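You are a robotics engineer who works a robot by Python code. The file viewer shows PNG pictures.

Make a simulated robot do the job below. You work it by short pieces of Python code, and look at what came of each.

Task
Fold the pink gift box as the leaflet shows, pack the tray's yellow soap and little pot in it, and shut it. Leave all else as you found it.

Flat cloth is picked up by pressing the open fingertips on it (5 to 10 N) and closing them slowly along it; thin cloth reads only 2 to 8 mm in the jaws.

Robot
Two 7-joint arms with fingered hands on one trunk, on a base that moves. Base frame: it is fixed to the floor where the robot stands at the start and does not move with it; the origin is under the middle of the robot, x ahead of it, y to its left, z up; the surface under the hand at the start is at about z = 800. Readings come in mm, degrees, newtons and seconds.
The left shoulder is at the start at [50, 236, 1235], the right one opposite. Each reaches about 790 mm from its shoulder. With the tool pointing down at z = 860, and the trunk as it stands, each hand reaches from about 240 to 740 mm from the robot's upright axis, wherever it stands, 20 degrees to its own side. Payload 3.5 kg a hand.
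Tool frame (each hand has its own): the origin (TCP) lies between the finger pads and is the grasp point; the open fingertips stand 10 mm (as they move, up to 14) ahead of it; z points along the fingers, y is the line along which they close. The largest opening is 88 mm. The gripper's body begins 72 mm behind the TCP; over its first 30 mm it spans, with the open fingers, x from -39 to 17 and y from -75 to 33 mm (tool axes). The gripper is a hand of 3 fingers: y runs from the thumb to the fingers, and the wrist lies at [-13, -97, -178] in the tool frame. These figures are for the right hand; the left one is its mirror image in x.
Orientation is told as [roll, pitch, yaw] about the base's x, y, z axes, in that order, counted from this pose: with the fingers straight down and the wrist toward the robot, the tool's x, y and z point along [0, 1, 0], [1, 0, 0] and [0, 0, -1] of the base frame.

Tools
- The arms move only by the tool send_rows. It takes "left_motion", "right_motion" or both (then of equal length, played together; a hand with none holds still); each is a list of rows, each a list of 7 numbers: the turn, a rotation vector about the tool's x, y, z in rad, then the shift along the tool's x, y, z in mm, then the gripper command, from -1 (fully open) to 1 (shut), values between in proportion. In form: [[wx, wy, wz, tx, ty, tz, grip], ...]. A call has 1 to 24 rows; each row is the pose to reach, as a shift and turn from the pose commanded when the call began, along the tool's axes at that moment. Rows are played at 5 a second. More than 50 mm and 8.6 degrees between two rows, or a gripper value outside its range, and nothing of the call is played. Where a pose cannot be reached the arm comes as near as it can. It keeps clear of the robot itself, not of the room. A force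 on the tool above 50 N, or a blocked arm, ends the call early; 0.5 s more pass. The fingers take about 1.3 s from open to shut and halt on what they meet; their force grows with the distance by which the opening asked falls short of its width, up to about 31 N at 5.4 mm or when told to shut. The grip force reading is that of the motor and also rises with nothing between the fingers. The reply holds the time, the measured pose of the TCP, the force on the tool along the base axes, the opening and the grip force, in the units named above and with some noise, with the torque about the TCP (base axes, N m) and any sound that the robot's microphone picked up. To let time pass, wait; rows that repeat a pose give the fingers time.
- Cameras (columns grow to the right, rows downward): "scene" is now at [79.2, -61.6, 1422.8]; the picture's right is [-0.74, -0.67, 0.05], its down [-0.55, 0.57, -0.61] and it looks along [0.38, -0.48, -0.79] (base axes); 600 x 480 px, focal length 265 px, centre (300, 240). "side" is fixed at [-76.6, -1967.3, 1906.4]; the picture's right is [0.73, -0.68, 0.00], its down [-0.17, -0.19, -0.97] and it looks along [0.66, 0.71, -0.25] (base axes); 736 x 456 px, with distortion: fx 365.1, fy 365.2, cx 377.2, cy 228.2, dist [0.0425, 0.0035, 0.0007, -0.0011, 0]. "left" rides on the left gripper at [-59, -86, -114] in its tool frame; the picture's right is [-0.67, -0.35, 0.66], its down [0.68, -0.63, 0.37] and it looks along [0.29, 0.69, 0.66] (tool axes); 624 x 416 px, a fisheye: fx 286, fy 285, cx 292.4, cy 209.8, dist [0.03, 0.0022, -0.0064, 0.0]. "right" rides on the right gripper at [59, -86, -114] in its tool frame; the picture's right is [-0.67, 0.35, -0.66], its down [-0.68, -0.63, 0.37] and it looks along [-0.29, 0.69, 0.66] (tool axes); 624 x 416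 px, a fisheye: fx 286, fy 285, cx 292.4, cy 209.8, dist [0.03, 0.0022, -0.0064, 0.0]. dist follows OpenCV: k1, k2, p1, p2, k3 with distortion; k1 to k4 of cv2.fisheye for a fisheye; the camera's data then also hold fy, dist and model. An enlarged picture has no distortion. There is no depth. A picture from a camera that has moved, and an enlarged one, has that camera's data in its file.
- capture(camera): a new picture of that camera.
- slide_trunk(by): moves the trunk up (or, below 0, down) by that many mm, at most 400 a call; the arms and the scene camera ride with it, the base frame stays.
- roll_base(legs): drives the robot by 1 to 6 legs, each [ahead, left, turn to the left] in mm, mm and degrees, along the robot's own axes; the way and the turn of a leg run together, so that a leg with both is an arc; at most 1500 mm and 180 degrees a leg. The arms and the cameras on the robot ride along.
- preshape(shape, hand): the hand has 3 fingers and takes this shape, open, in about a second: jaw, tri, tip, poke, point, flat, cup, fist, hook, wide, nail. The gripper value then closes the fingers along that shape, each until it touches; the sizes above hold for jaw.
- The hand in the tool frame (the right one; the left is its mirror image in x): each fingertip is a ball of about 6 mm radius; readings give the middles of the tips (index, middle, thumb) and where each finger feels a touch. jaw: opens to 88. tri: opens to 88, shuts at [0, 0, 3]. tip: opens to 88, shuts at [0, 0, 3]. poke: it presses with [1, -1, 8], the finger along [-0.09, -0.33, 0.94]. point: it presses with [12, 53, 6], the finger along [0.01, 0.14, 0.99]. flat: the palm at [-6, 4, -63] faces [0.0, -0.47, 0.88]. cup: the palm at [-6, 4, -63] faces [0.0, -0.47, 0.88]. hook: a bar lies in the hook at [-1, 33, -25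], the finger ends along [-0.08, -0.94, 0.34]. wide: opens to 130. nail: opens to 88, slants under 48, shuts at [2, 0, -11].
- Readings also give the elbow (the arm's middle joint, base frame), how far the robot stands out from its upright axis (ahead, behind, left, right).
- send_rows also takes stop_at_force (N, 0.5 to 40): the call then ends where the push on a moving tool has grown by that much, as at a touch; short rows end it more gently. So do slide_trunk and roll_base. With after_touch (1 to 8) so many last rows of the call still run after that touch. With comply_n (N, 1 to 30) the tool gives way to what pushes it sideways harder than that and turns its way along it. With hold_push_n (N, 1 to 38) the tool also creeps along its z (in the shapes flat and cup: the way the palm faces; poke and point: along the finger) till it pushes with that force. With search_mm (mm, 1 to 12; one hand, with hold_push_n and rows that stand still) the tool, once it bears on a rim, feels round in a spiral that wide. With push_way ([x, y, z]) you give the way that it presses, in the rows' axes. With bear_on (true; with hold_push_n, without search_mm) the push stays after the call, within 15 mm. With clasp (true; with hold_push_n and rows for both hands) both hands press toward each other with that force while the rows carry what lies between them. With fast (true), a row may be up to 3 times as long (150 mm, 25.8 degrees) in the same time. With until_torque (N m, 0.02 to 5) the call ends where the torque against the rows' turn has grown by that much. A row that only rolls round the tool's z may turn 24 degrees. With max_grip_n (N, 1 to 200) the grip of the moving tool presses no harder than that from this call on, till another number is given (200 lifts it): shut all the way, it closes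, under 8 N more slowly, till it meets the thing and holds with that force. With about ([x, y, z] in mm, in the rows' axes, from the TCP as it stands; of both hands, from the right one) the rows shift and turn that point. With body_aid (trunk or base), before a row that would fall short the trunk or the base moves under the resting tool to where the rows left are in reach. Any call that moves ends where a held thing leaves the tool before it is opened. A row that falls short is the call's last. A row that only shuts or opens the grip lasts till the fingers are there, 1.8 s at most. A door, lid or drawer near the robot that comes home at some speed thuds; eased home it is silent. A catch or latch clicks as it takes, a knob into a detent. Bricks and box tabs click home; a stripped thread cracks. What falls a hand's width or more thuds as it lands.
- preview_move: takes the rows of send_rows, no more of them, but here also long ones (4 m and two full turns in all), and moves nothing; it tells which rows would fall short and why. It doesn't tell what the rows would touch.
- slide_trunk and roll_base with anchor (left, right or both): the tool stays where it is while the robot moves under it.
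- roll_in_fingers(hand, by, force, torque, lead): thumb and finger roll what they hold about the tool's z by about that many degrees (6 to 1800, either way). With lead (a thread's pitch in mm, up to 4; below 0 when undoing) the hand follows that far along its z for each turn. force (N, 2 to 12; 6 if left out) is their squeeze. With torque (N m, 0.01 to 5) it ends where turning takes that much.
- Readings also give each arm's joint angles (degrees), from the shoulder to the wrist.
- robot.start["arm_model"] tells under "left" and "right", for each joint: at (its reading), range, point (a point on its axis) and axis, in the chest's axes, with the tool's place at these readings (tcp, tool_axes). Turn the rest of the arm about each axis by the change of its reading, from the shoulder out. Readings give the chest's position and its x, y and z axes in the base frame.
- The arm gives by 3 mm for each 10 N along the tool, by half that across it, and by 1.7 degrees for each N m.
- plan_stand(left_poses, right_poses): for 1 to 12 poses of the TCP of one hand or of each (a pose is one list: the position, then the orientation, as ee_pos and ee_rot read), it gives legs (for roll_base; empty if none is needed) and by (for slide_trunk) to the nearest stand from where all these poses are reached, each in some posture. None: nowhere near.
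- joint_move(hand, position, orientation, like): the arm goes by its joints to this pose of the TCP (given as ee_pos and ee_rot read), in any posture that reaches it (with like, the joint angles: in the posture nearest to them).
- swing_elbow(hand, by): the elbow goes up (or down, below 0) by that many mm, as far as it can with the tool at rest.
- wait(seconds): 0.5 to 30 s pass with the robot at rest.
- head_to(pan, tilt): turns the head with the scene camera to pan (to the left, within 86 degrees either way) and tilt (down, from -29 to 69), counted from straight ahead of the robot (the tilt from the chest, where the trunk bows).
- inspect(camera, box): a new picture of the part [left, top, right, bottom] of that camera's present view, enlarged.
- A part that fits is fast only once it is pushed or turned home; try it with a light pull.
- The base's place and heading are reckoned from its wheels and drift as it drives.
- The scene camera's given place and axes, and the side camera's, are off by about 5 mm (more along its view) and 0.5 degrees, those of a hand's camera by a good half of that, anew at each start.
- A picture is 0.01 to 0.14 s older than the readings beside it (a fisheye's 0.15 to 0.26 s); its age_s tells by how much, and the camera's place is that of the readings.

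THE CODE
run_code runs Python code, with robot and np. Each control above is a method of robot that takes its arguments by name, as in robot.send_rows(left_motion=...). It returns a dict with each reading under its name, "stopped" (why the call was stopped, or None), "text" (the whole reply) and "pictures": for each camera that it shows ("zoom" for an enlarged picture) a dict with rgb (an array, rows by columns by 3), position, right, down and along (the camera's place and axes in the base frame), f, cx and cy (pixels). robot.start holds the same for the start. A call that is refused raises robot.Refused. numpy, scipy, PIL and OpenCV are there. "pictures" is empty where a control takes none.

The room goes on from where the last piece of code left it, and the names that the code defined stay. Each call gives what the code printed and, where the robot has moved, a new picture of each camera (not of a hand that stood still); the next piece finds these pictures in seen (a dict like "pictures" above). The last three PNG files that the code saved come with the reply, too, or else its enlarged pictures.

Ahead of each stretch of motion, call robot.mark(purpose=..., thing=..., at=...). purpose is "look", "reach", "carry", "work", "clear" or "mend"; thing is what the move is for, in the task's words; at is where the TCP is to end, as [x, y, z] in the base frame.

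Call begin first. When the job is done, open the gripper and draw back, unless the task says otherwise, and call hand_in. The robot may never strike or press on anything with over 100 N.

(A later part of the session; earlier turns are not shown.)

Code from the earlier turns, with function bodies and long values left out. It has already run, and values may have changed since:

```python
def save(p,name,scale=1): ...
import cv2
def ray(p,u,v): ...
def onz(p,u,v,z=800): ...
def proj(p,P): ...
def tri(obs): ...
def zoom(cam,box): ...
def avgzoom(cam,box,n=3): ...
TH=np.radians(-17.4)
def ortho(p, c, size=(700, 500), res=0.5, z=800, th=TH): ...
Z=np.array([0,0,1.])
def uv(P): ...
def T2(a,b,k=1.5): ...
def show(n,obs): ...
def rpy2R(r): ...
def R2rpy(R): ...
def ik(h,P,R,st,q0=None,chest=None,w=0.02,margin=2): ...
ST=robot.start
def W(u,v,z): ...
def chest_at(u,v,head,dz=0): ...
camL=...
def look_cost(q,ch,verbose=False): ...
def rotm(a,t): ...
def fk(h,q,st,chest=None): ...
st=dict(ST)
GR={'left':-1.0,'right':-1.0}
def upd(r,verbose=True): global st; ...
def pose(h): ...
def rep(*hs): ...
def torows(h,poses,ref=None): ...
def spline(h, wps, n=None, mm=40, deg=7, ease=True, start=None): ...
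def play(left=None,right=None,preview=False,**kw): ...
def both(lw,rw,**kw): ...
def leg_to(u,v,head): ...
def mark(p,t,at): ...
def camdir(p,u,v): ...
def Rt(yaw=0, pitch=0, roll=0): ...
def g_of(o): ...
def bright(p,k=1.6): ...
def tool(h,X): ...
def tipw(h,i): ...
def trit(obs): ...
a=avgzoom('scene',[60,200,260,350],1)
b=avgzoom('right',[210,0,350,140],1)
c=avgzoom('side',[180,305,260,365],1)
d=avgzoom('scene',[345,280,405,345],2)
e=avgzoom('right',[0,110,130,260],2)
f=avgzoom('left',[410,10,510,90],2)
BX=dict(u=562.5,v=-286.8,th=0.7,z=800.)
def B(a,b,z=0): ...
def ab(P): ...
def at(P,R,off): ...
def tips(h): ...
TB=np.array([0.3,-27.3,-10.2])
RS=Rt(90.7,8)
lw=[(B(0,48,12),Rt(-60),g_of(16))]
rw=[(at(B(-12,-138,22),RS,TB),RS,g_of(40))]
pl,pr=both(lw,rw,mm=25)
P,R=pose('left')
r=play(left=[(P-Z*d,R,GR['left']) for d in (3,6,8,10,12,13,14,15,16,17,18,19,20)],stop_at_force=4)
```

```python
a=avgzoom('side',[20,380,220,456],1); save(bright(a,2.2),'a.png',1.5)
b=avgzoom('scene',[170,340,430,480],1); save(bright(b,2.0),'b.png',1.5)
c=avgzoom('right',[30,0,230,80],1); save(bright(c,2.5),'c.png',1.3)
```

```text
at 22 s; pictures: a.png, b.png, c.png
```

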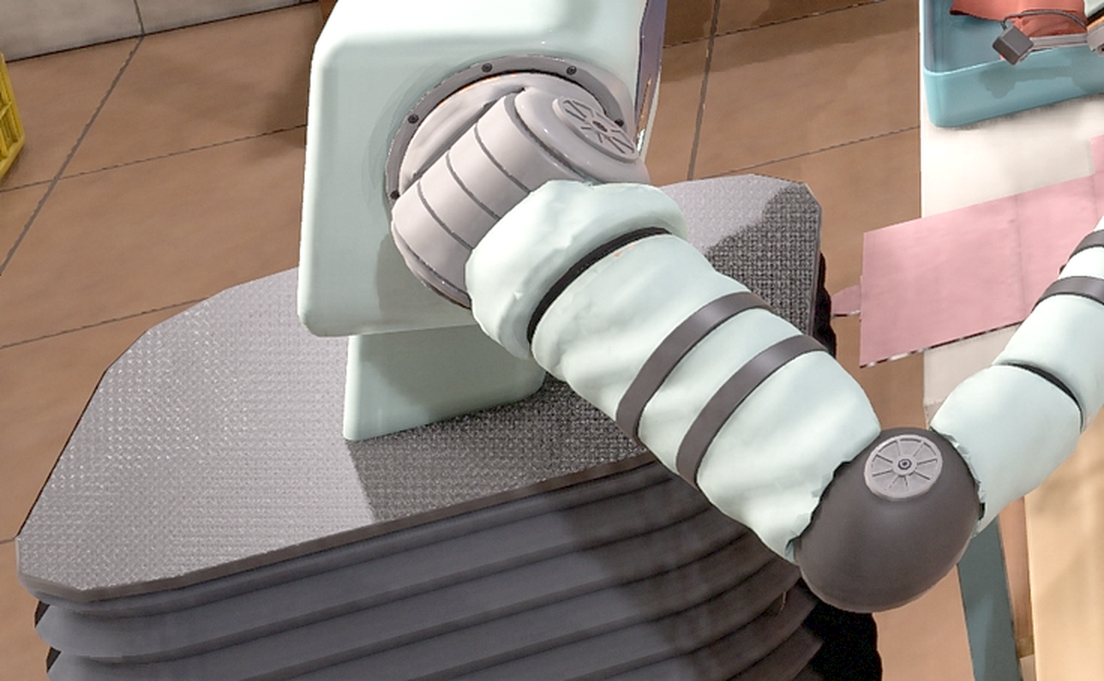

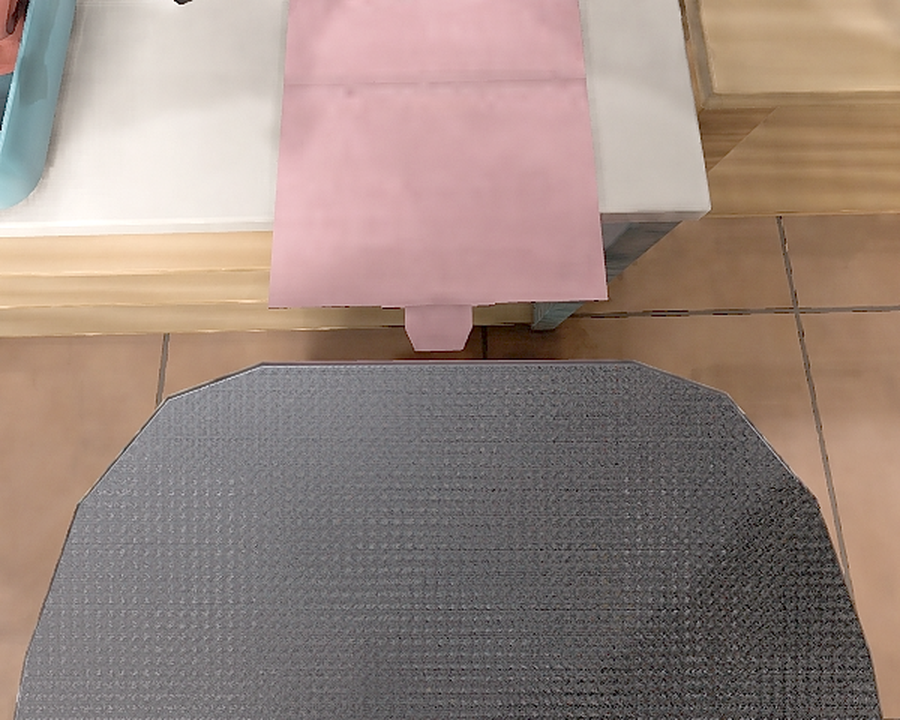

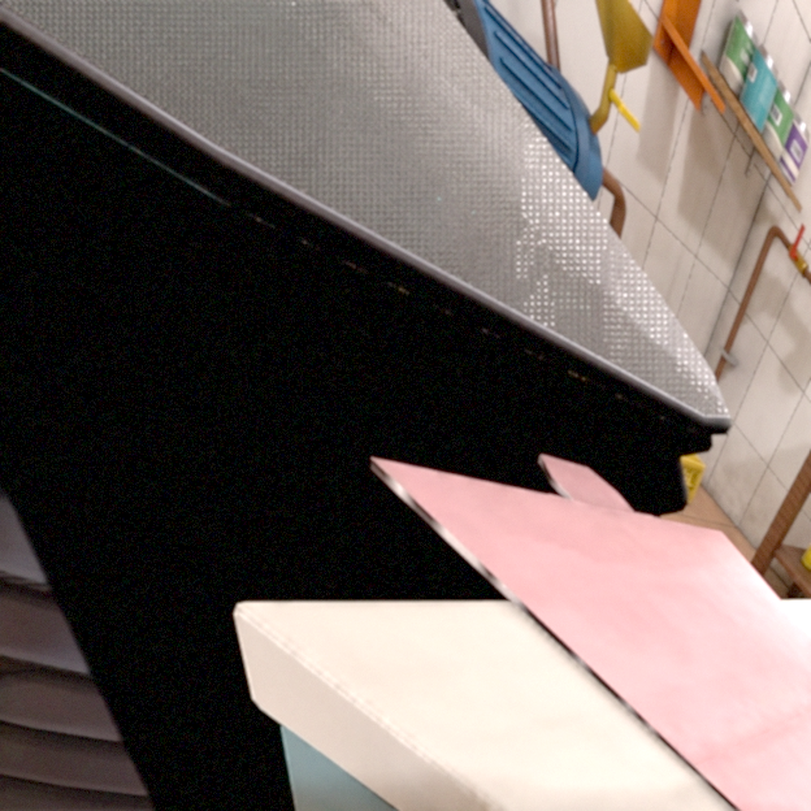

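```python
def upd(r,verbose=True):
    for h in('left','right'):
        if h+'_ee_pos' in r: st[h+'_touch']=None
    st.update({k:v for k,v in r.items() if k not in('pictures',)})
    if verbose:
        if r.get('stopped'): print('STOPPED:',r['stopped'])
        for k in r:
            if k not in ST and k!='pictures' and 'joints allow' not in k and not k.startswith('stopped in'): print('  *',k,r[k])
    return r
mark('work','pink gift box, slide clear of the tray',B(-27,58,-3))
upd(robot.roll_base(legs=[[-55,0,0]],anchor='both')); rep(); tips('left'); print(uv(st['robot x, y, heading'][:2]+[0]))
```

```text
* left_touch [[-5.0, 11.0, -4.3], None, None]
left uv [ 562.  -242.5  798.9] rpy [  0.1   0.  -77.8] F(uvz) [-0.2 -0.3  2.4] open 16.4 gf 0.1 q [ 68.  51. -64. 107.  80. -59.  27.]
right uv [ 550.7 -396.5  815.6] rpy [ 0.2 -8.4 72.9] F(uvz) [ 0.1 -0.3 -0.2] open 40.6 gf 0.1 q [ 56.  51. -45.  97. 119. -73. -29.]
left tips(abz) idx [ 5.2 30.2  9.5] thumb [-7.9 55.6  9.6] tool [[-2.3, 14.8, -10.6], [7.7, -3.2, -40.3], [-1.5, -13.8, -10.7]]
[  59.8 -291.4    0. ]
at 24 s; pictures: scene, side
```

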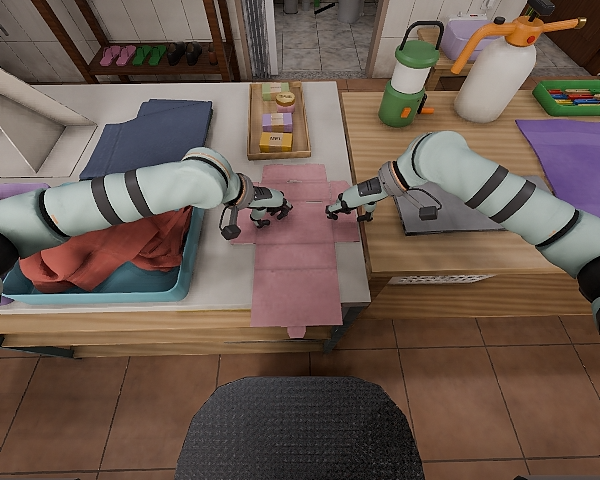

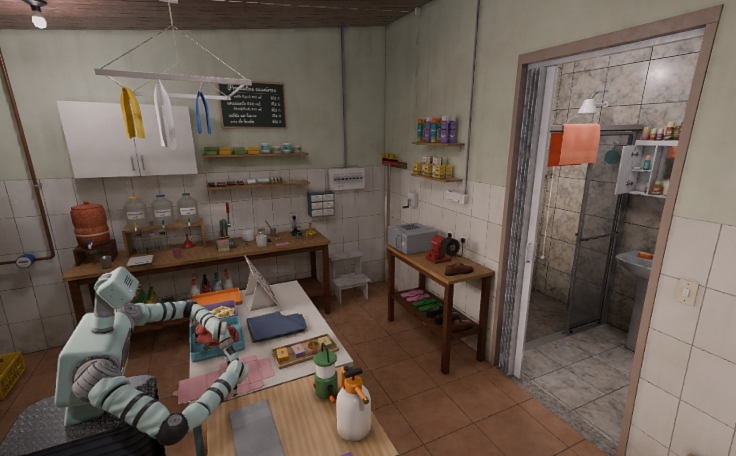

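```python
P,R=pose('left'); d=W(-27,10,0)
rows=[(P,R,GR['left'])]*2+[(P+d*s,R,GR['left']) for s in (0.1,0.3,0.5,0.7,0.9,1.0,1.0)]
r=play(left=rows,hold_push_n=7,bear_on=True); rep(); tips('left')
def grid_ortho(ps,c=(0,0),size=(330,330),res=0.5,z=1.5,name='o.png',step=50):
    out=[]
    for p in ps:
        o=ortho(p,B(c[0],c[1])[:2],size,res,z=BX['z']+z,th=TH+np.radians(BX['th'])); o=np.clip((o/255.)**0.7*255,0,255).astype(np.uint8)
        h,w=o.shape[:2]
        def px(a,b): return (int(round(w/2-(b-c[1])/res)),int(round(h/2-(a-c[0])/res)))
        for seg in OUT:
            cv2.polylines(o,[np.array([px(*q) for q in seg],np.int32)],False,(0,255,0),1)
        out.append(o)
    save(np.hstack(out),name)
half=[(-226,0),(-226,81.5),(-56.5,81.5),(-56.5,135.5),(54.5,135.5),(93,135.5),(114,125),(114,86),(56,84),(112,84),(112,79),(169.5,76),(169.5,0)]
OUT=[half,[(a,-b) for a,b in half]]+[[(52.5,s*27),(52.5,s*63.5),(48,s*63.5),(48,s*27),(52.5,s*27)] for s in(1,-1)]
BX['u']-=27; BX['v']+=10
def cap(c): return robot.capture(camera=c)['pictures'][c]
def zoom_on(cam,P,half,n=2):
    p=cap(cam); q=proj(p,P); H_,W_=p['rgb'].shape[:2]
    box=[max(0,q[0]-half),max(0,q[1]-half),min(W_,q[0]+half),min(H_,q[1]+half)]
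    return avgzoom(cam,box,n)
L2=zoom_on('left',B(-10,-10),170);R2=zoom_on('right',B(-10,-90),150);Sc3=zoom_on('scene',B(0,0),75)
grid_ortho([L2,R2,Sc3])
```

```text
* left_still pressing with 7
  * left_touch [[-4.4, 12.4, -3.5], None, None]
left uv [ 534.9 -231.4  798.8] rpy [  0.1  -0.3 -77.7] F(uvz) [ 2.7 -1.3  7.1] open 17.3 gf 0.0 q [ 66.  54. -64. 113.  77. -59.  31.]
right uv [ 550.8 -396.5  815.4] rpy [ 0.2 -8.4 72.9] F(uvz) [-0.3 -0.8  1. ] open 40.6 gf 0.1 q [ 56.  51. -45.  97. 119. -73. -29.]
left tips(abz) idx [-21.8  41.7   9.5] thumb [-36.2  67.3   9.5] tool [[-2.3, 14.8, -10.6], [7.7, -3.2, -40.3], [-2.5, -14.6, -10.8]]
at 27 s; pictures: scene, left, side, o.png
```

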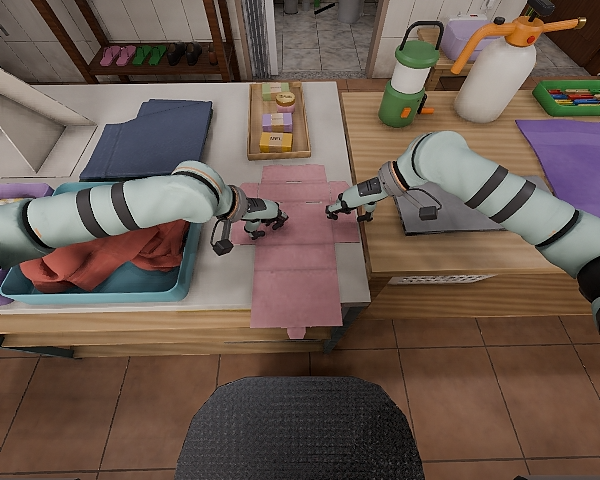

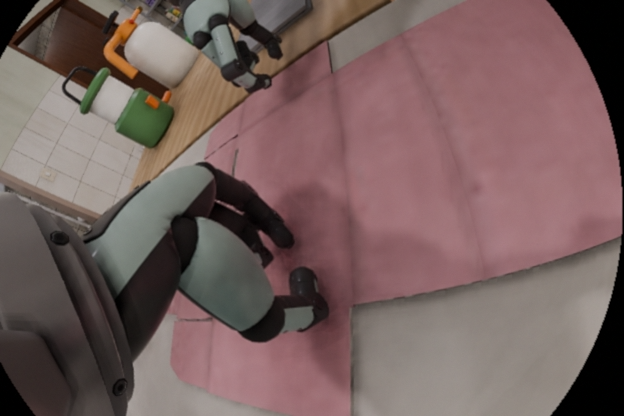

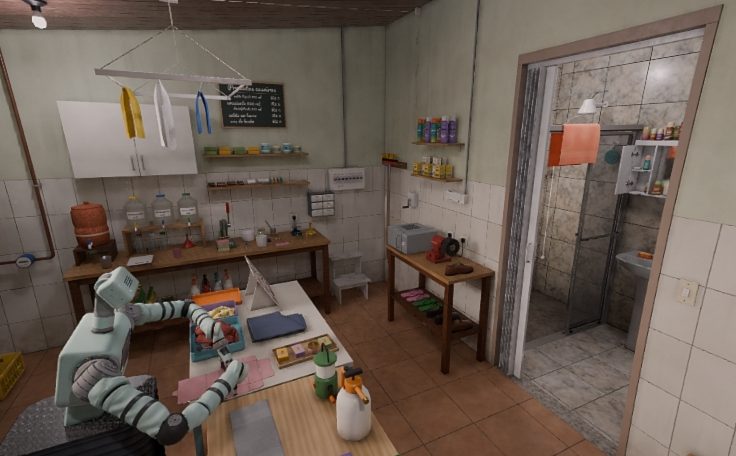

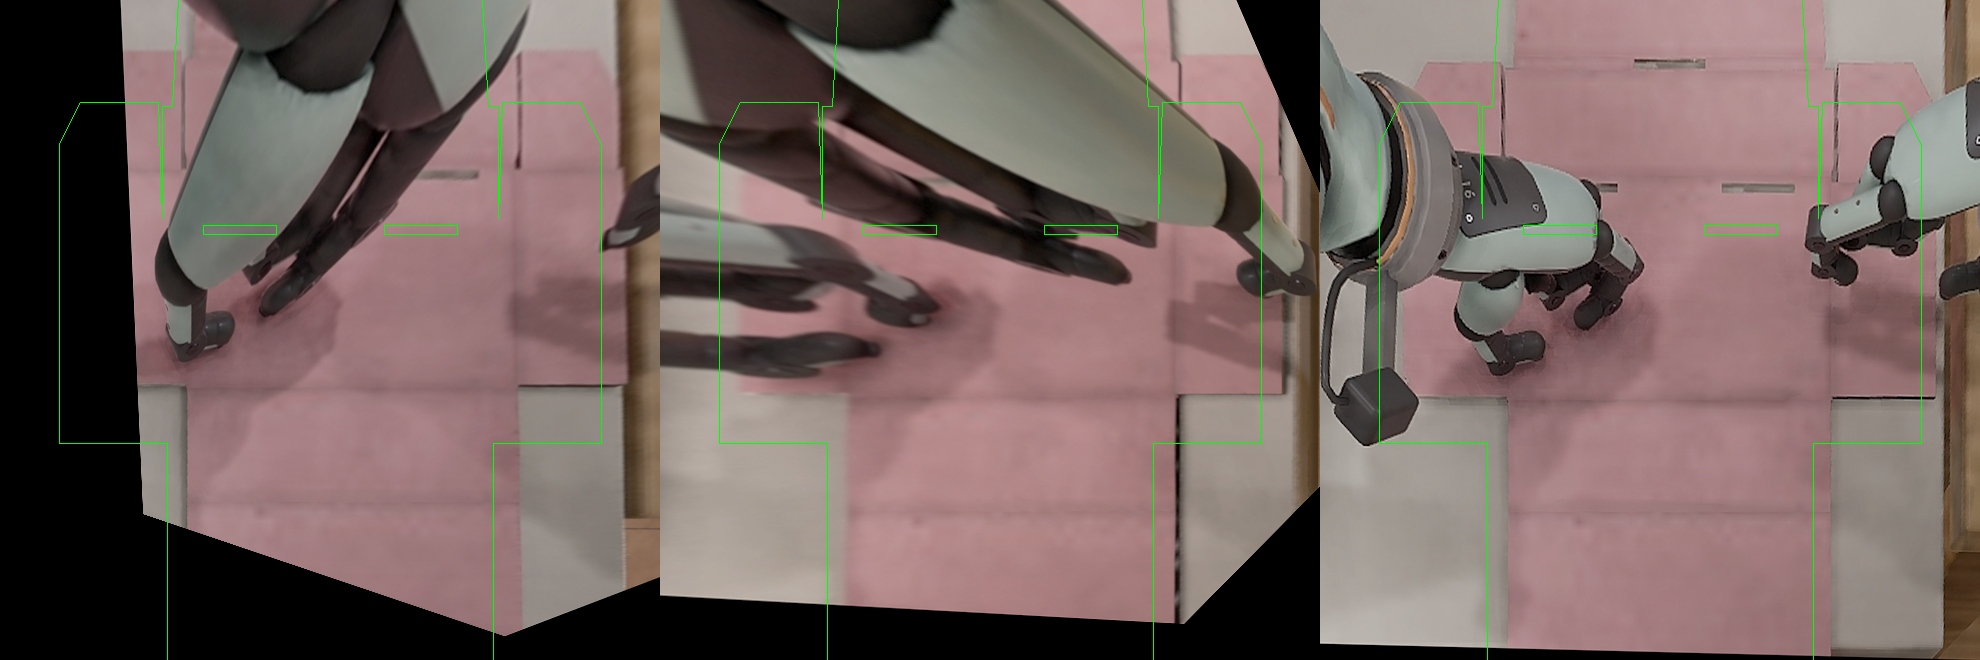

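```python
BX.update(u=561.5,v=-289.3)
mark('reach','pink gift box, right side wall',at(B(5,-141.3,6.8),RS,TB))
P1=at(B(5,-141.5,12),RS,TB); g=GR['right']
rows=spline('right',[(P1,RS,g)],n=2,ease=False)+[(P1-Z*d,RS,g) for d in (2,3.5,4.5,5.5,6.5,7.5,8.5)]
r=play(right=rows,stop_at_force=2.0); rep(); tips('right')
a=zoom_on('right',tipw('right',2),50); b=zoom_on('scene',tipw('right',2),30); c=zoom_on('left',tipw('right',2),35)
def strip(ps,name='s.png',h=560,k=1.6):
    ims=[cv2.resize(bright(p,k),(int(p['rgb'].shape[1]*h/p['rgb'].shape[0]),h),interpolation=cv2.INTER_CUBIC) for p in ps]; save(np.hstack(ims),name)
strip([a,b,c])
```

```text
STOPPED: stopped in row 9 (right hand): the force on the tool changed by as much as was asked; the commanded pose now lies on the row's line, as far along as the tool got
  * left_still pressing with 7
  * left_touch [[-4.2, 9.7, -5.7], None, None]
left uv [ 534.6 -231.4  798.6] rpy [  0.1  -0.3 -77.8] F(uvz) [ 1.6 -0.8  7.8] open 16.1 gf 0.1 q [ 66.  54. -64. 113.  77. -59.  31.]
right uv [ 568.9 -403.3  798.4] rpy [-0.3 -7.8 73.5] F(uvz) [ 0.1  1.2 -1.2] open 40.6 gf 0.0 q [ 57.  48. -45.  91. 120. -74. -34.]
right tips(abz) idx [  6.1 -89.2  12. ] thumb [   5.  -141.7    6.2] tool [[-0.2, 26.5, -10.1], [-7.1, -3.3, -39.2], [1.1, -26.3, -11.5]]
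at 30 s; pictures: scene, right, side, s.png
```

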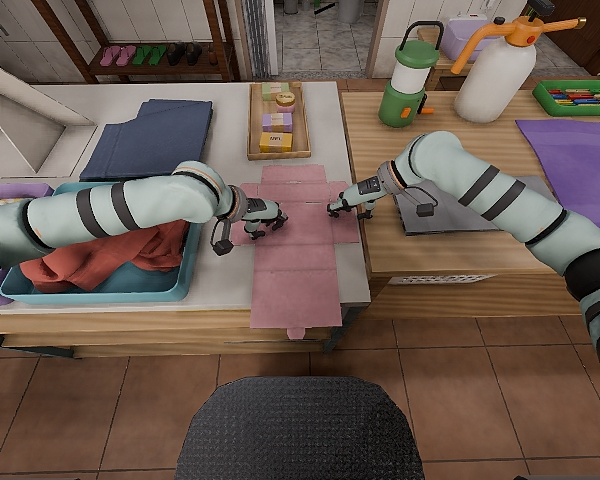

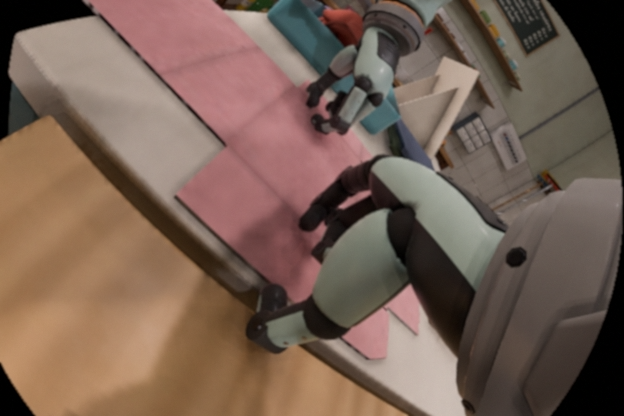

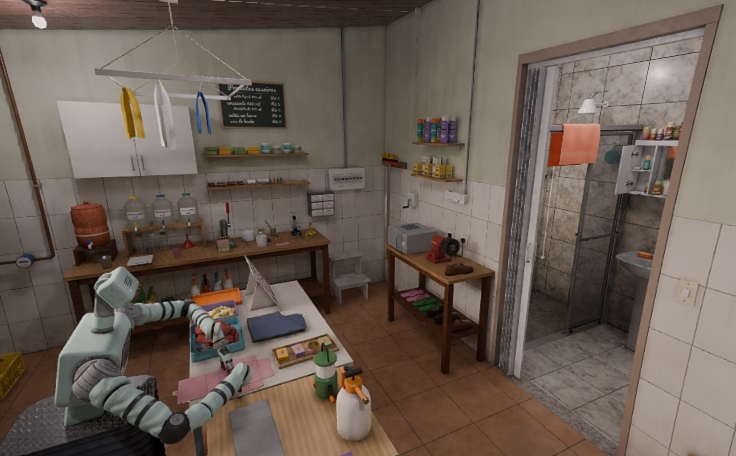

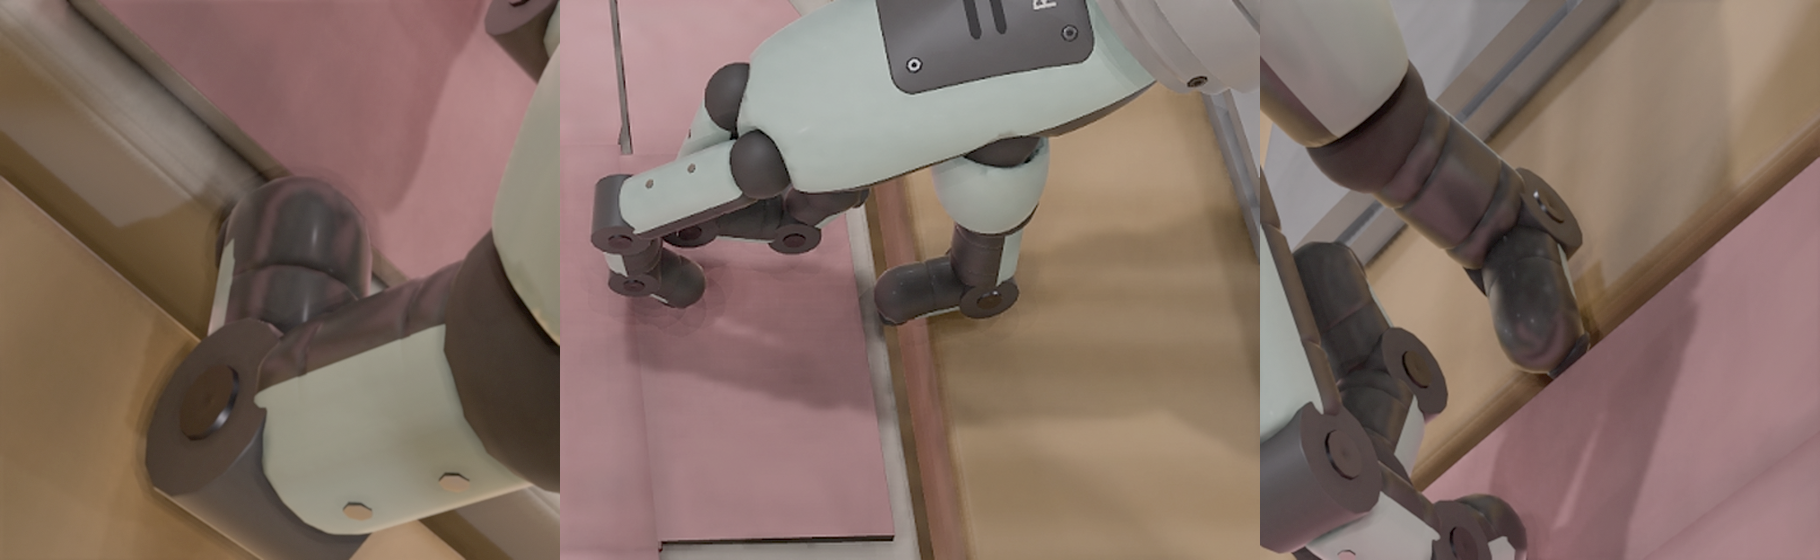

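```python
mark('work','pink gift box, right side wall',at(B(5,-134,6.8),RS,TB))
P,R=pose('right'); bdir=(B(0,1)-B(0,0)); adir=(B(1,0)-B(0,0))
r=play(right=[(P+bdir*d,R,g) for d in (1.5,3,4,5,6,7,8)],stop_at_force=2.5); rep(); tips('right')
a=zoom_on('right',tipw('right',2),50); b=zoom_on('scene',tipw('right',2),30); c=zoom_on('left',tipw('right',2),35)
strip([a,b,c])
```

```text
STOPPED: stopped in row 6 (right hand): the force on the tool changed by as much as was asked; the commanded pose now lies on the row's line, as far along as the tool got
  * left_still pressing with 7
  * left_touch [[-5.5, 9.7, -5.6], None, None]
  * right_touch [None, None, [-0.6, -25.2, -6.5]]
left uv [ 534.4 -231.3  798.4] rpy [  0.1  -0.3 -77.8] F(uvz) [ 0.3 -0.1  7.6] open 16.5 gf 0.0 q [ 66.  54. -64. 113.  77. -59.  31.]
right uv [ 568.6 -398.8  798.6] rpy [-0.3 -7.8 73.6] F(uvz) [ 0.7 -1.2  0.8] open 40.6 gf 0.1 q [ 57.  48. -46.  91. 120. -74. -33.]
right tips(abz) idx [  5.8 -84.7  12.2] thumb [   4.7 -137.2    6.4] tool [[-0.2, 26.5, -10.1], [-7.1, -3.3, -39.2], [1.1, -26.3, -11.5]]
at 31 s; pictures: scene, right, side, s.png
```

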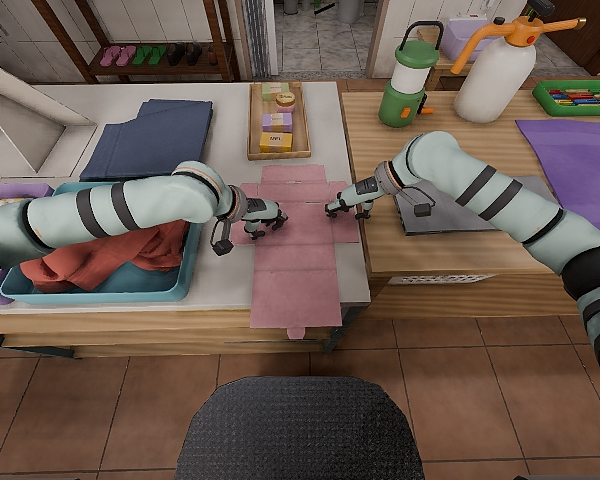

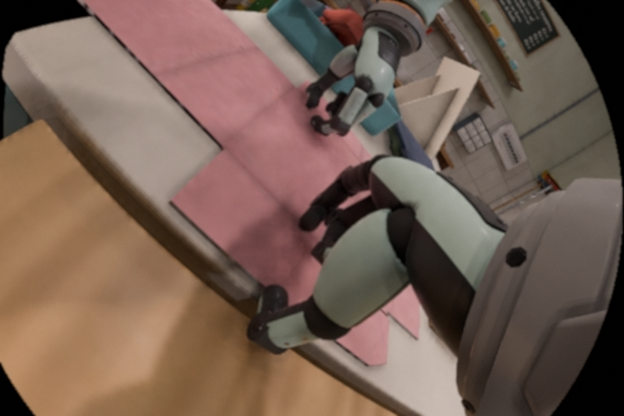

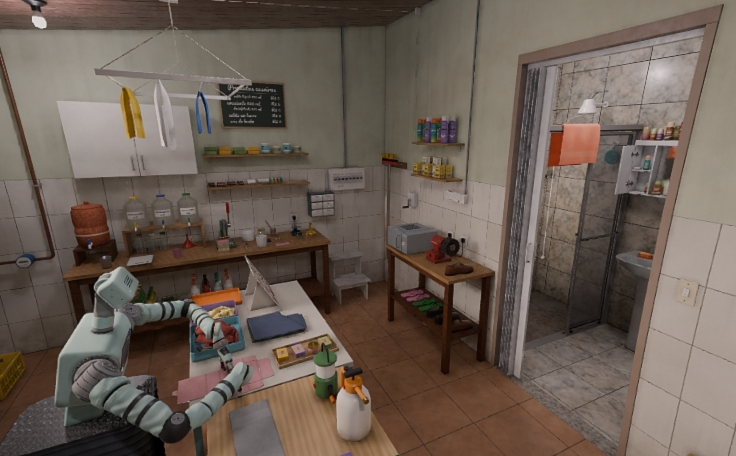

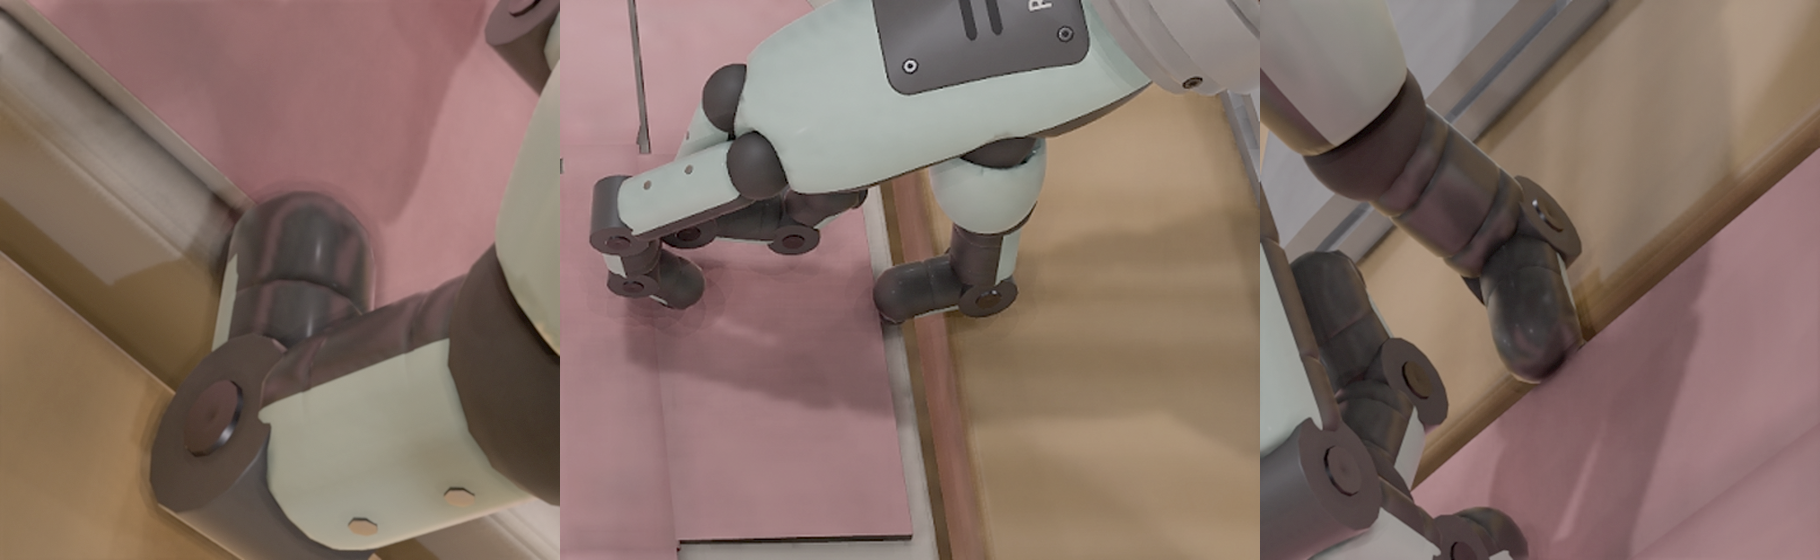

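```python
P,R=pose('right'); P0r=P.copy()
def arc(th,r,r0=53.5): t=np.radians(th); return bdir*(r0-r*np.cos(t))+Z*r*np.sin(t)
rows=[(P+arc(t,r),R,g) for t,r in [(0.3,52.7),(2,52.5),(5,52.5),(9,52.4),(14,52.3),(20,52.2),(26,52.1),(30,52.1)]]
mark('work','pink gift box, right side wall',rows[-1][0])
r=play(right=rows); rep(); tips('right')
a=zoom_on('right',tipw('right',2),110); b=zoom_on('scene',tipw('right',2),50); c=zoom_on('left',tipw('right',2),80)
strip([a,b,c])
```

```text
* left_still pressing with 7
  * left_touch [[-4.8, 11.4, -3.7], None, None]
left uv [ 534.7 -231.6  799. ] rpy [  0.1  -0.3 -77.8] F(uvz) [-0.   1.1  7.8] open 16.5 gf 0.1 q [ 66.  54. -64. 113.  77. -59.  31.]
right uv [ 568.4 -389.6  825.2] rpy [-0.3 -7.8 73.5] F(uvz) [ 0.1 -0.5  0.1] open 40.6 gf 0.1 q [ 60.  49. -46.  93. 120. -75. -29.]
right tips(abz) idx [  5.7 -75.4  38.8] thumb [   6.2 -127.5   32.3] tool [[-0.2, 26.5, -10.1], [-7.1, -3.3, -39.2], [-0.5, -26.0, -10.7]]
at 33 s; pictures: scene, right, side, s.png
```

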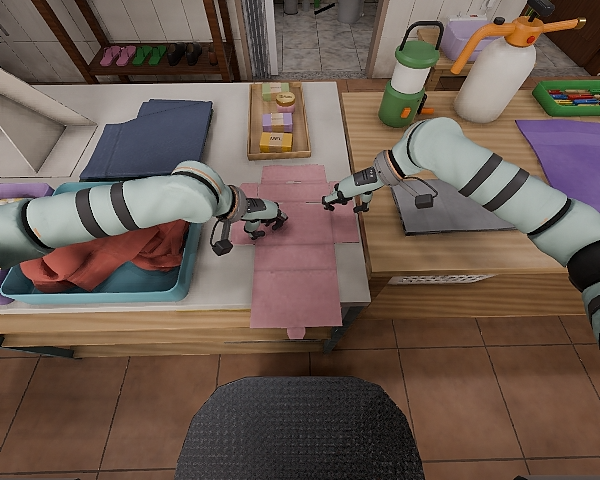

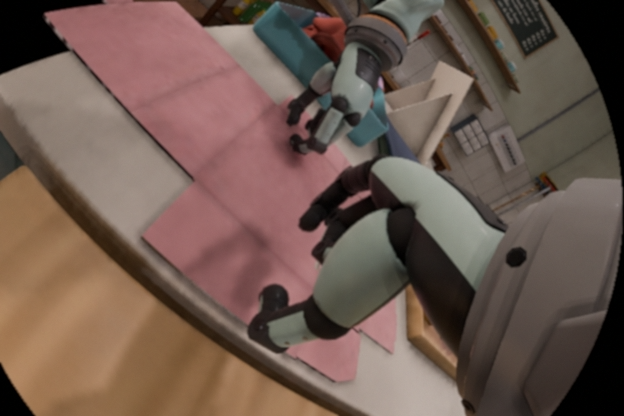

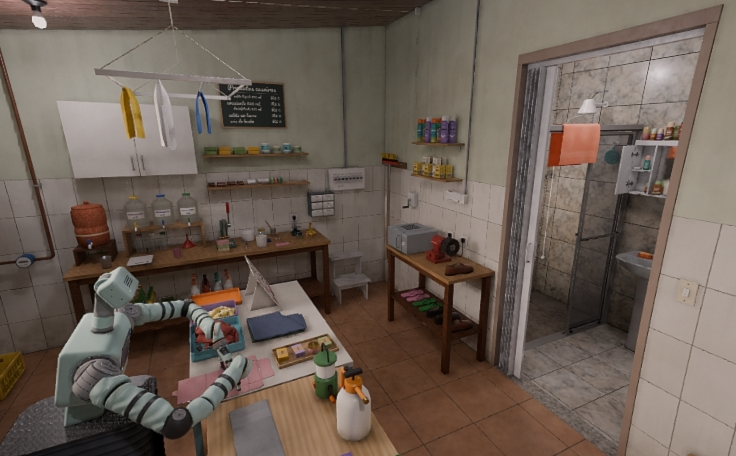

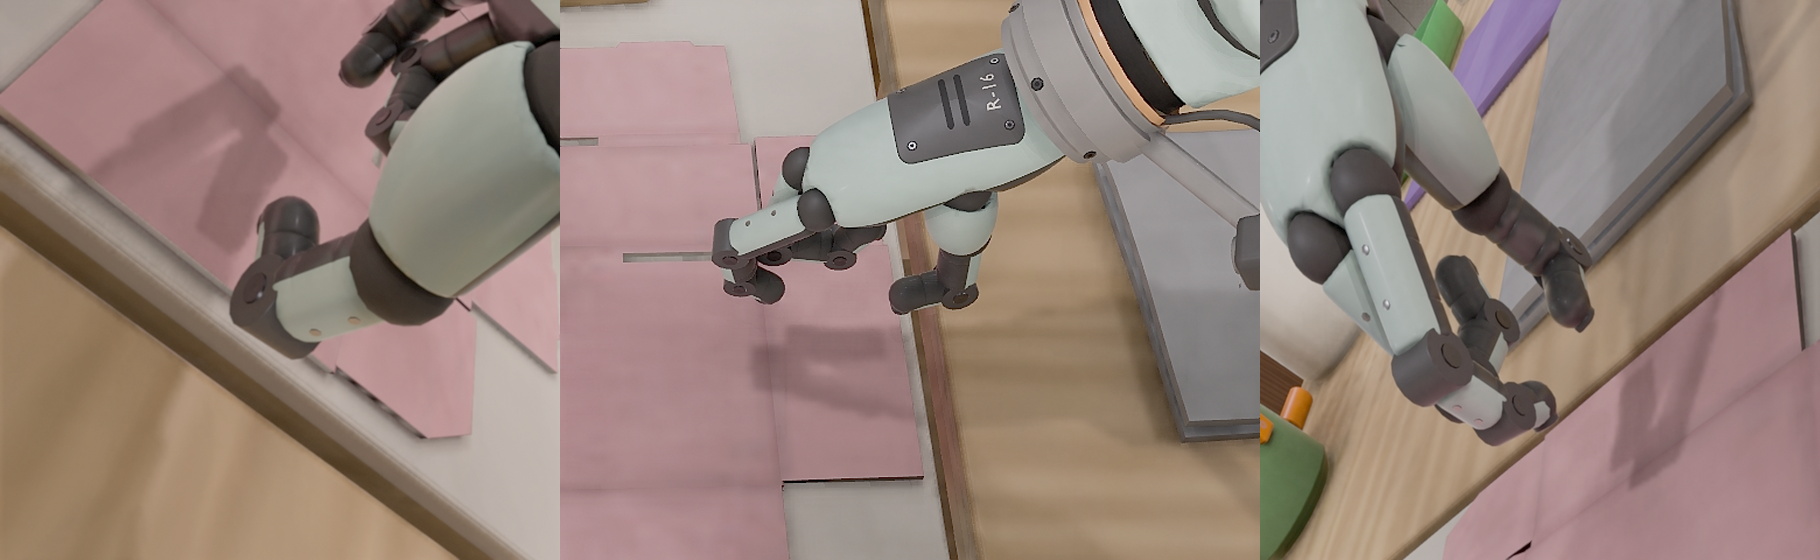

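```python
def wire(p,segs,k=1.0,col=(0,255,0),gam=1.6):
    im=bright(p,gam).copy()
    if k!=1: im=cv2.resize(im,None,fx=k,fy=k,interpolation=cv2.INTER_CUBIC)
    for s in segs:
        pts=[]
        for p0,p1 in zip(s,s[1:]): pts+=[p0+(p1-p0)*t for t in np.linspace(0,1,8)]
        q=(proj(p,np.array(pts))+0.5)*k-0.5
        cv2.polylines(im,[np.round(q*8).astype(np.int32)],False,col,1,cv2.LINE_AA,3)
    return im
Cn=B(-56,-135.8,1.5)
a=zoom_on('right',Cn,45); b=zoom_on('scene',Cn,22); c=zoom_on('left',Cn,35)
print([ (proj(p,Cn)*560/p['rgb'].shape[0]).round() for p in (a,b,c)])
strip([a,b,c])
```

```text
[array([317., 261.]), array([354., 287.]), array([268., 314.])]
at 33 s; pictures: s.png
```

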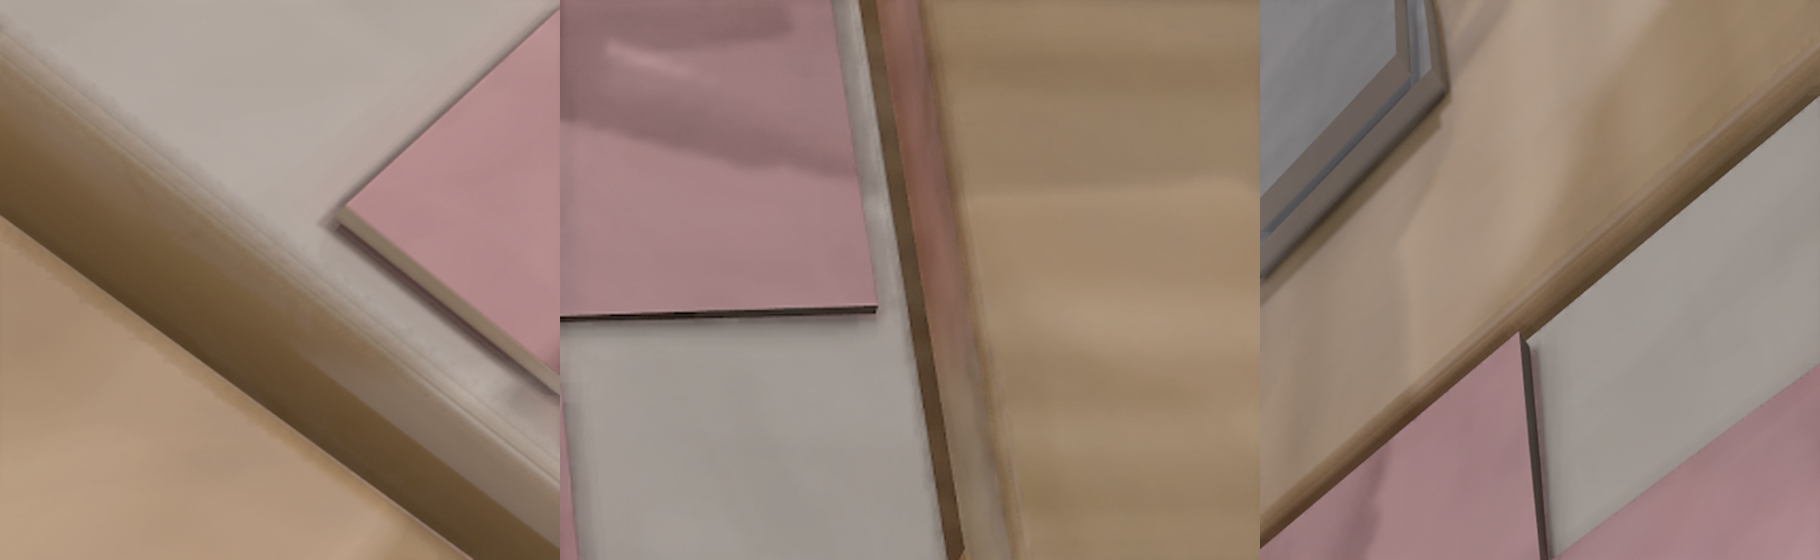

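```python
def corr(p,dr=0,dd=0,da=0):
    q=dict(p); q['position']=np.array(p['position'])+dr*np.array(p['right'])+dd*np.array(p['down'])+da*np.array(p['along']); return q
L2=zoom_on('left',B(-30,-10),190);R2=zoom_on('right',B(-20,-90),170);Sc3=zoom_on('scene',B(0,0),75)
grid_ortho([L2,corr(R2,-0.94,1.23),Sc3],z=2,c=(-10,0))
```

```text
at 33 s; pictures: o.png
```

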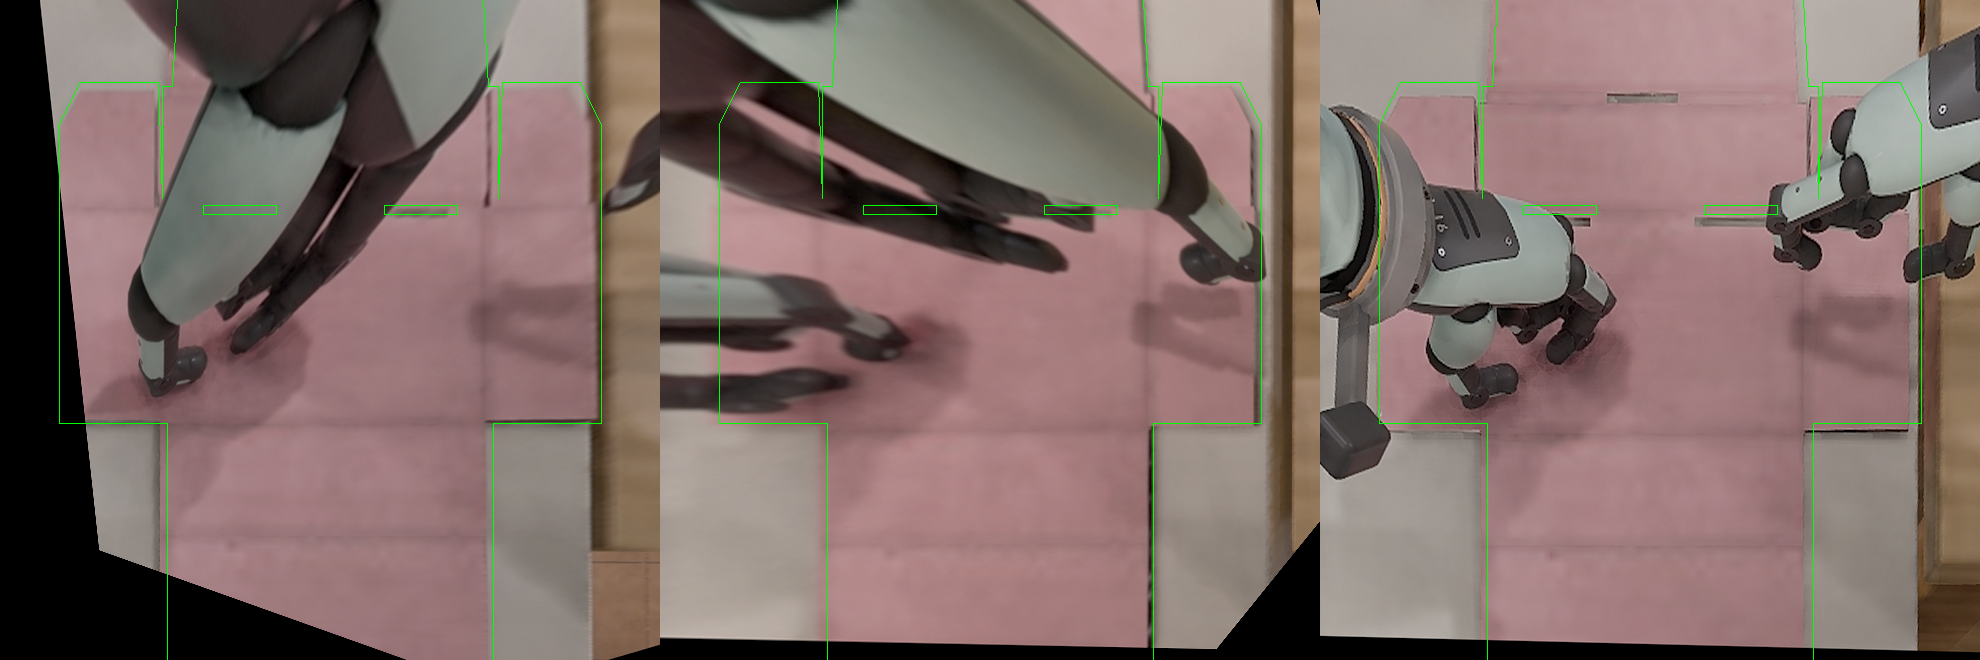

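```python
BX.update(u=560.5,v=-286.0,th=1.0)
bdir=(B(0,1)-B(0,0)); adir=(B(1,0)-B(0,0))
P,R=pose('left')
TBr=np.array([0.3,-26.6,-10.8]); RS=Rt(91,10)
mark('mend','pink gift box, right side wall',at(B(25,-138,6.3),RS,TBr))
play(left=[(P,R,GR['left'])]*3,hold_push_n=16,bear_on=True); rep('left')
rows=spline('right',[(at(B(22,-143,13),RS,TBr),RS,g),(at(B(25,-143,6.2),RS,TBr),RS,g)],n=4)
play(right=rows); rep('right'); tips('right')
P,R=pose('right')
r=play(right=[(P+bdir*d,R,g) for d in (1.5,3,4,5,6,7,8)],stop_at_force=2.5); rep(); tips('right')
a=zoom_on('right',tipw('right',2),50); b=zoom_on('scene',tipw('right',2),30); c=zoom_on('left',tipw('right',2),35)
strip([a,b,c])
```

```text
* left_mean force [0.98, 0.11, 11.78]
  * left_still pressing with 16
  * left_touch [[-4.8, 10.9, -4.7], None, [-1.0, -12.7, -5.7]]
  * right_mean force [0.31, 0.2, 0.24]
left uv [ 534.9 -232.1  798.2] rpy [  0.1  -0.6 -77.8] F(uvz) [ 0.2  1.4 14.5] open 17.5 gf 0.0 q [ 65.  54. -64. 113.  77. -59.  30.]
  * left_still pressing with 16
  * left_touch [[-4.7, 10.6, -5.1], None, [0.3, -11.0, -4.4]]
  * right_touch [None, None, [-0.2, -27.9, -5.2]]
right uv [ 587.4 -400.   800. ] rpy [  0.4 -10.2  73.4] F(uvz) [-1.1 -0.4  0.9] open 40.8 gf 0.0 q [ 58.  46. -44.  84. 124. -77. -38.]
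right tips(abz) idx [ 25.3 -90.2  14.6] thumb [  24.1 -143.2    5.6] tool [[-0.2, 26.5, -10.1], [-7.1, -3.3, -39.2], [0.8, -27.3, -10.6]]
STOPPED: stopped in row 4 (right hand): the force on the tool changed by as much as was asked; the commanded pose now lies on the row's line, as far along as the tool got
  * left_still pressing with 16
  * left_touch [[-4.7, 9.3, -5.0], None, [0.0, -11.0, -6.1]]
  * right_touch [None, None, [-0.9, -22.9, -6.7]]
left uv [ 535.  -232.4  798.1] rpy [  0.1  -0.7 -77.8] F(uvz) [-0.   0.4 15.6] open 16.6 gf 0.0 q [ 66.  54. -64. 113.  77. -59.  30.]
right uv [ 589.4 -399.2  799.6] rpy [  0.4 -10.2  73.4] F(uvz) [ 0.8 -2.5  0.2] open 41.9 gf 0.0 q [ 58.  45. -44.  84. 124. -76. -38.]
right tips(abz) idx [ 27.2 -89.4  14.2] thumb [  25.5 -142.4    6.6] tool [[-0.2, 26.5, -10.1], [-7.1, -3.3, -39.2], [1.4, -27.0, -12.0]]
at 38 s; pictures: scene, right, side, s.png
```

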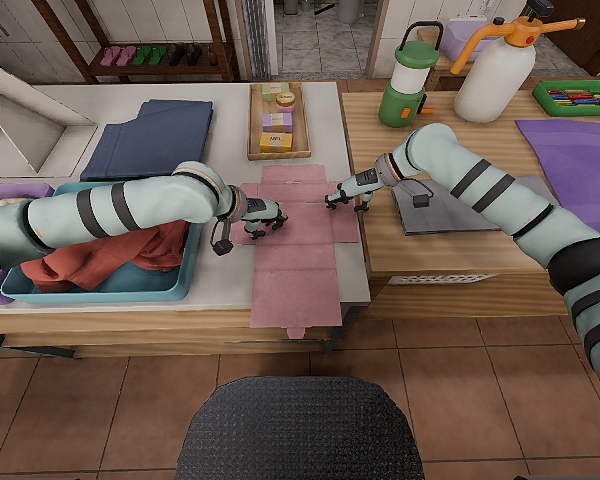

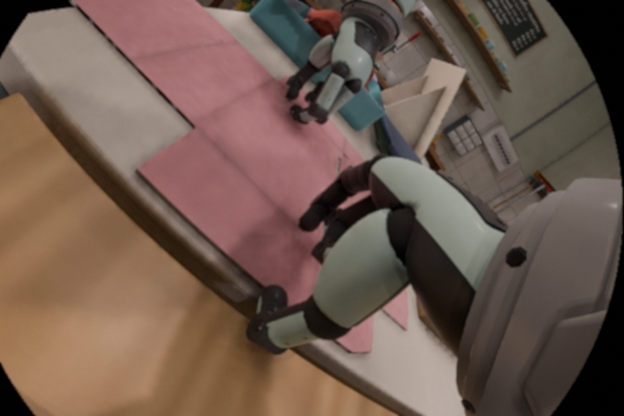

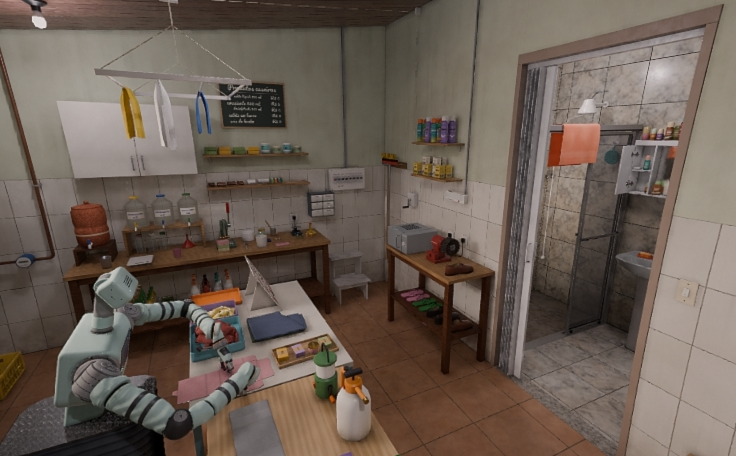

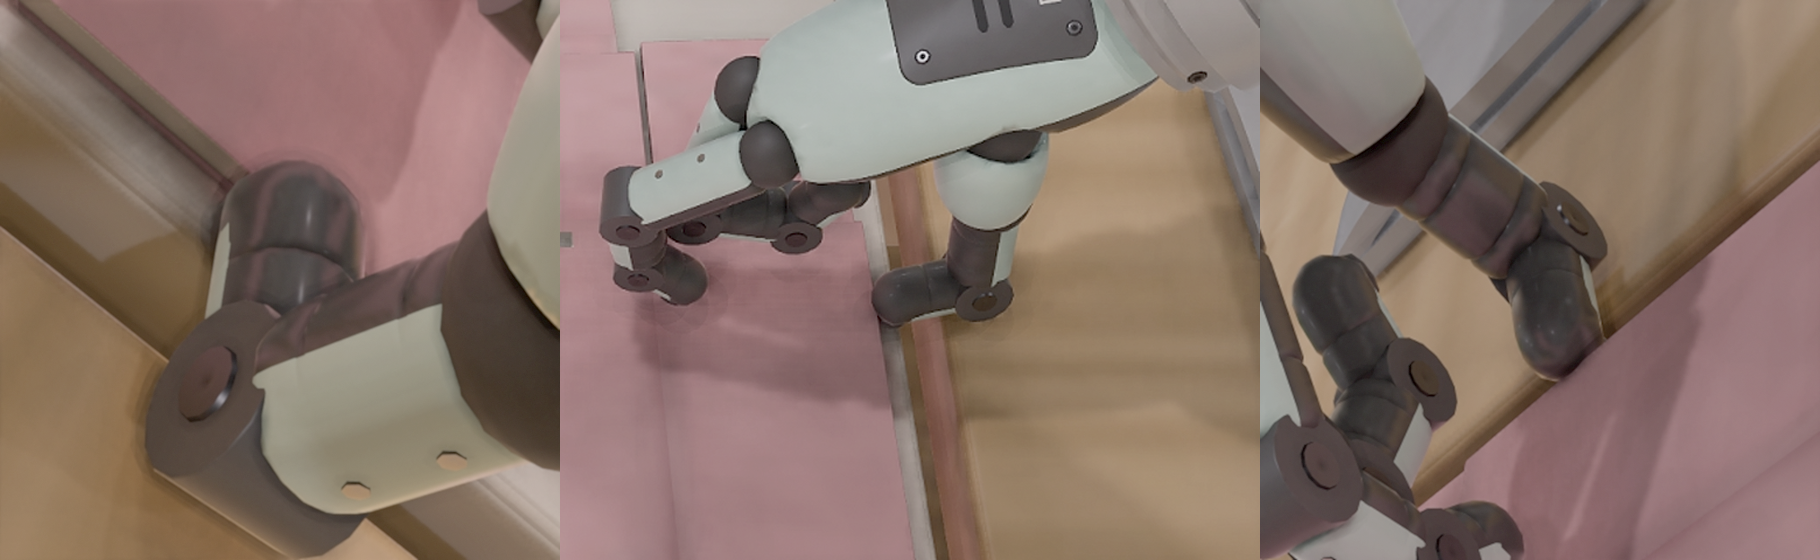

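```python
BX.update(u=560.5,v=-287.0,th=0.9)
bdir=(B(0,1)-B(0,0)); adir=(B(1,0)-B(0,0))
P,R=pose('right'); P0r=P.copy()
rows=[(P+arc(t,r),R,g) for t,r in [(0,53.2),(1,53.2),(3,53.2),(5.5,53.2),(8.5,53.2),(11,53.2)]]
mark('work','pink gift box, right side wall',rows[-1][0])
r=play(right=rows,hold_push_n=4,push_way=[float(x) for x in R.T@bdir]); rep(); tips('right')
a=zoom_on('right',tipw('right',2),80); b=zoom_on('scene',tipw('right',2),40); c=zoom_on('left',tipw('right',2),60)
strip([a,b,c])
```

```text
* left_still pressing with 16
  * left_touch [[-5.1, 10.9, -5.4], None, None]
  * right_touch [None, None, [1.7, -23.3, -4.4]]
left uv [ 534.9 -232.3  797.9] rpy [  0.1  -0.7 -77.8] F(uvz) [-0.   1.4 16.9] open 16.9 gf 0.0 q [ 65.  54. -64. 113.  77. -58.  30.]
right uv [ 588.1 -397.3  810.1] rpy [  0.4 -10.2  73.5] F(uvz) [ 1.1 -3.3  0.1] open 41.4 gf 0.1 q [ 59.  46. -44.  84. 124. -77. -36.]
right tips(abz) idx [ 26.2 -86.4  24.7] thumb [  23.  -138.9   17.4] tool [[-0.2, 26.5, -10.1], [-7.1, -3.3, -39.2], [3.0, -26.4, -12.1]]
at 40 s; pictures: scene, right, side, s.png
```

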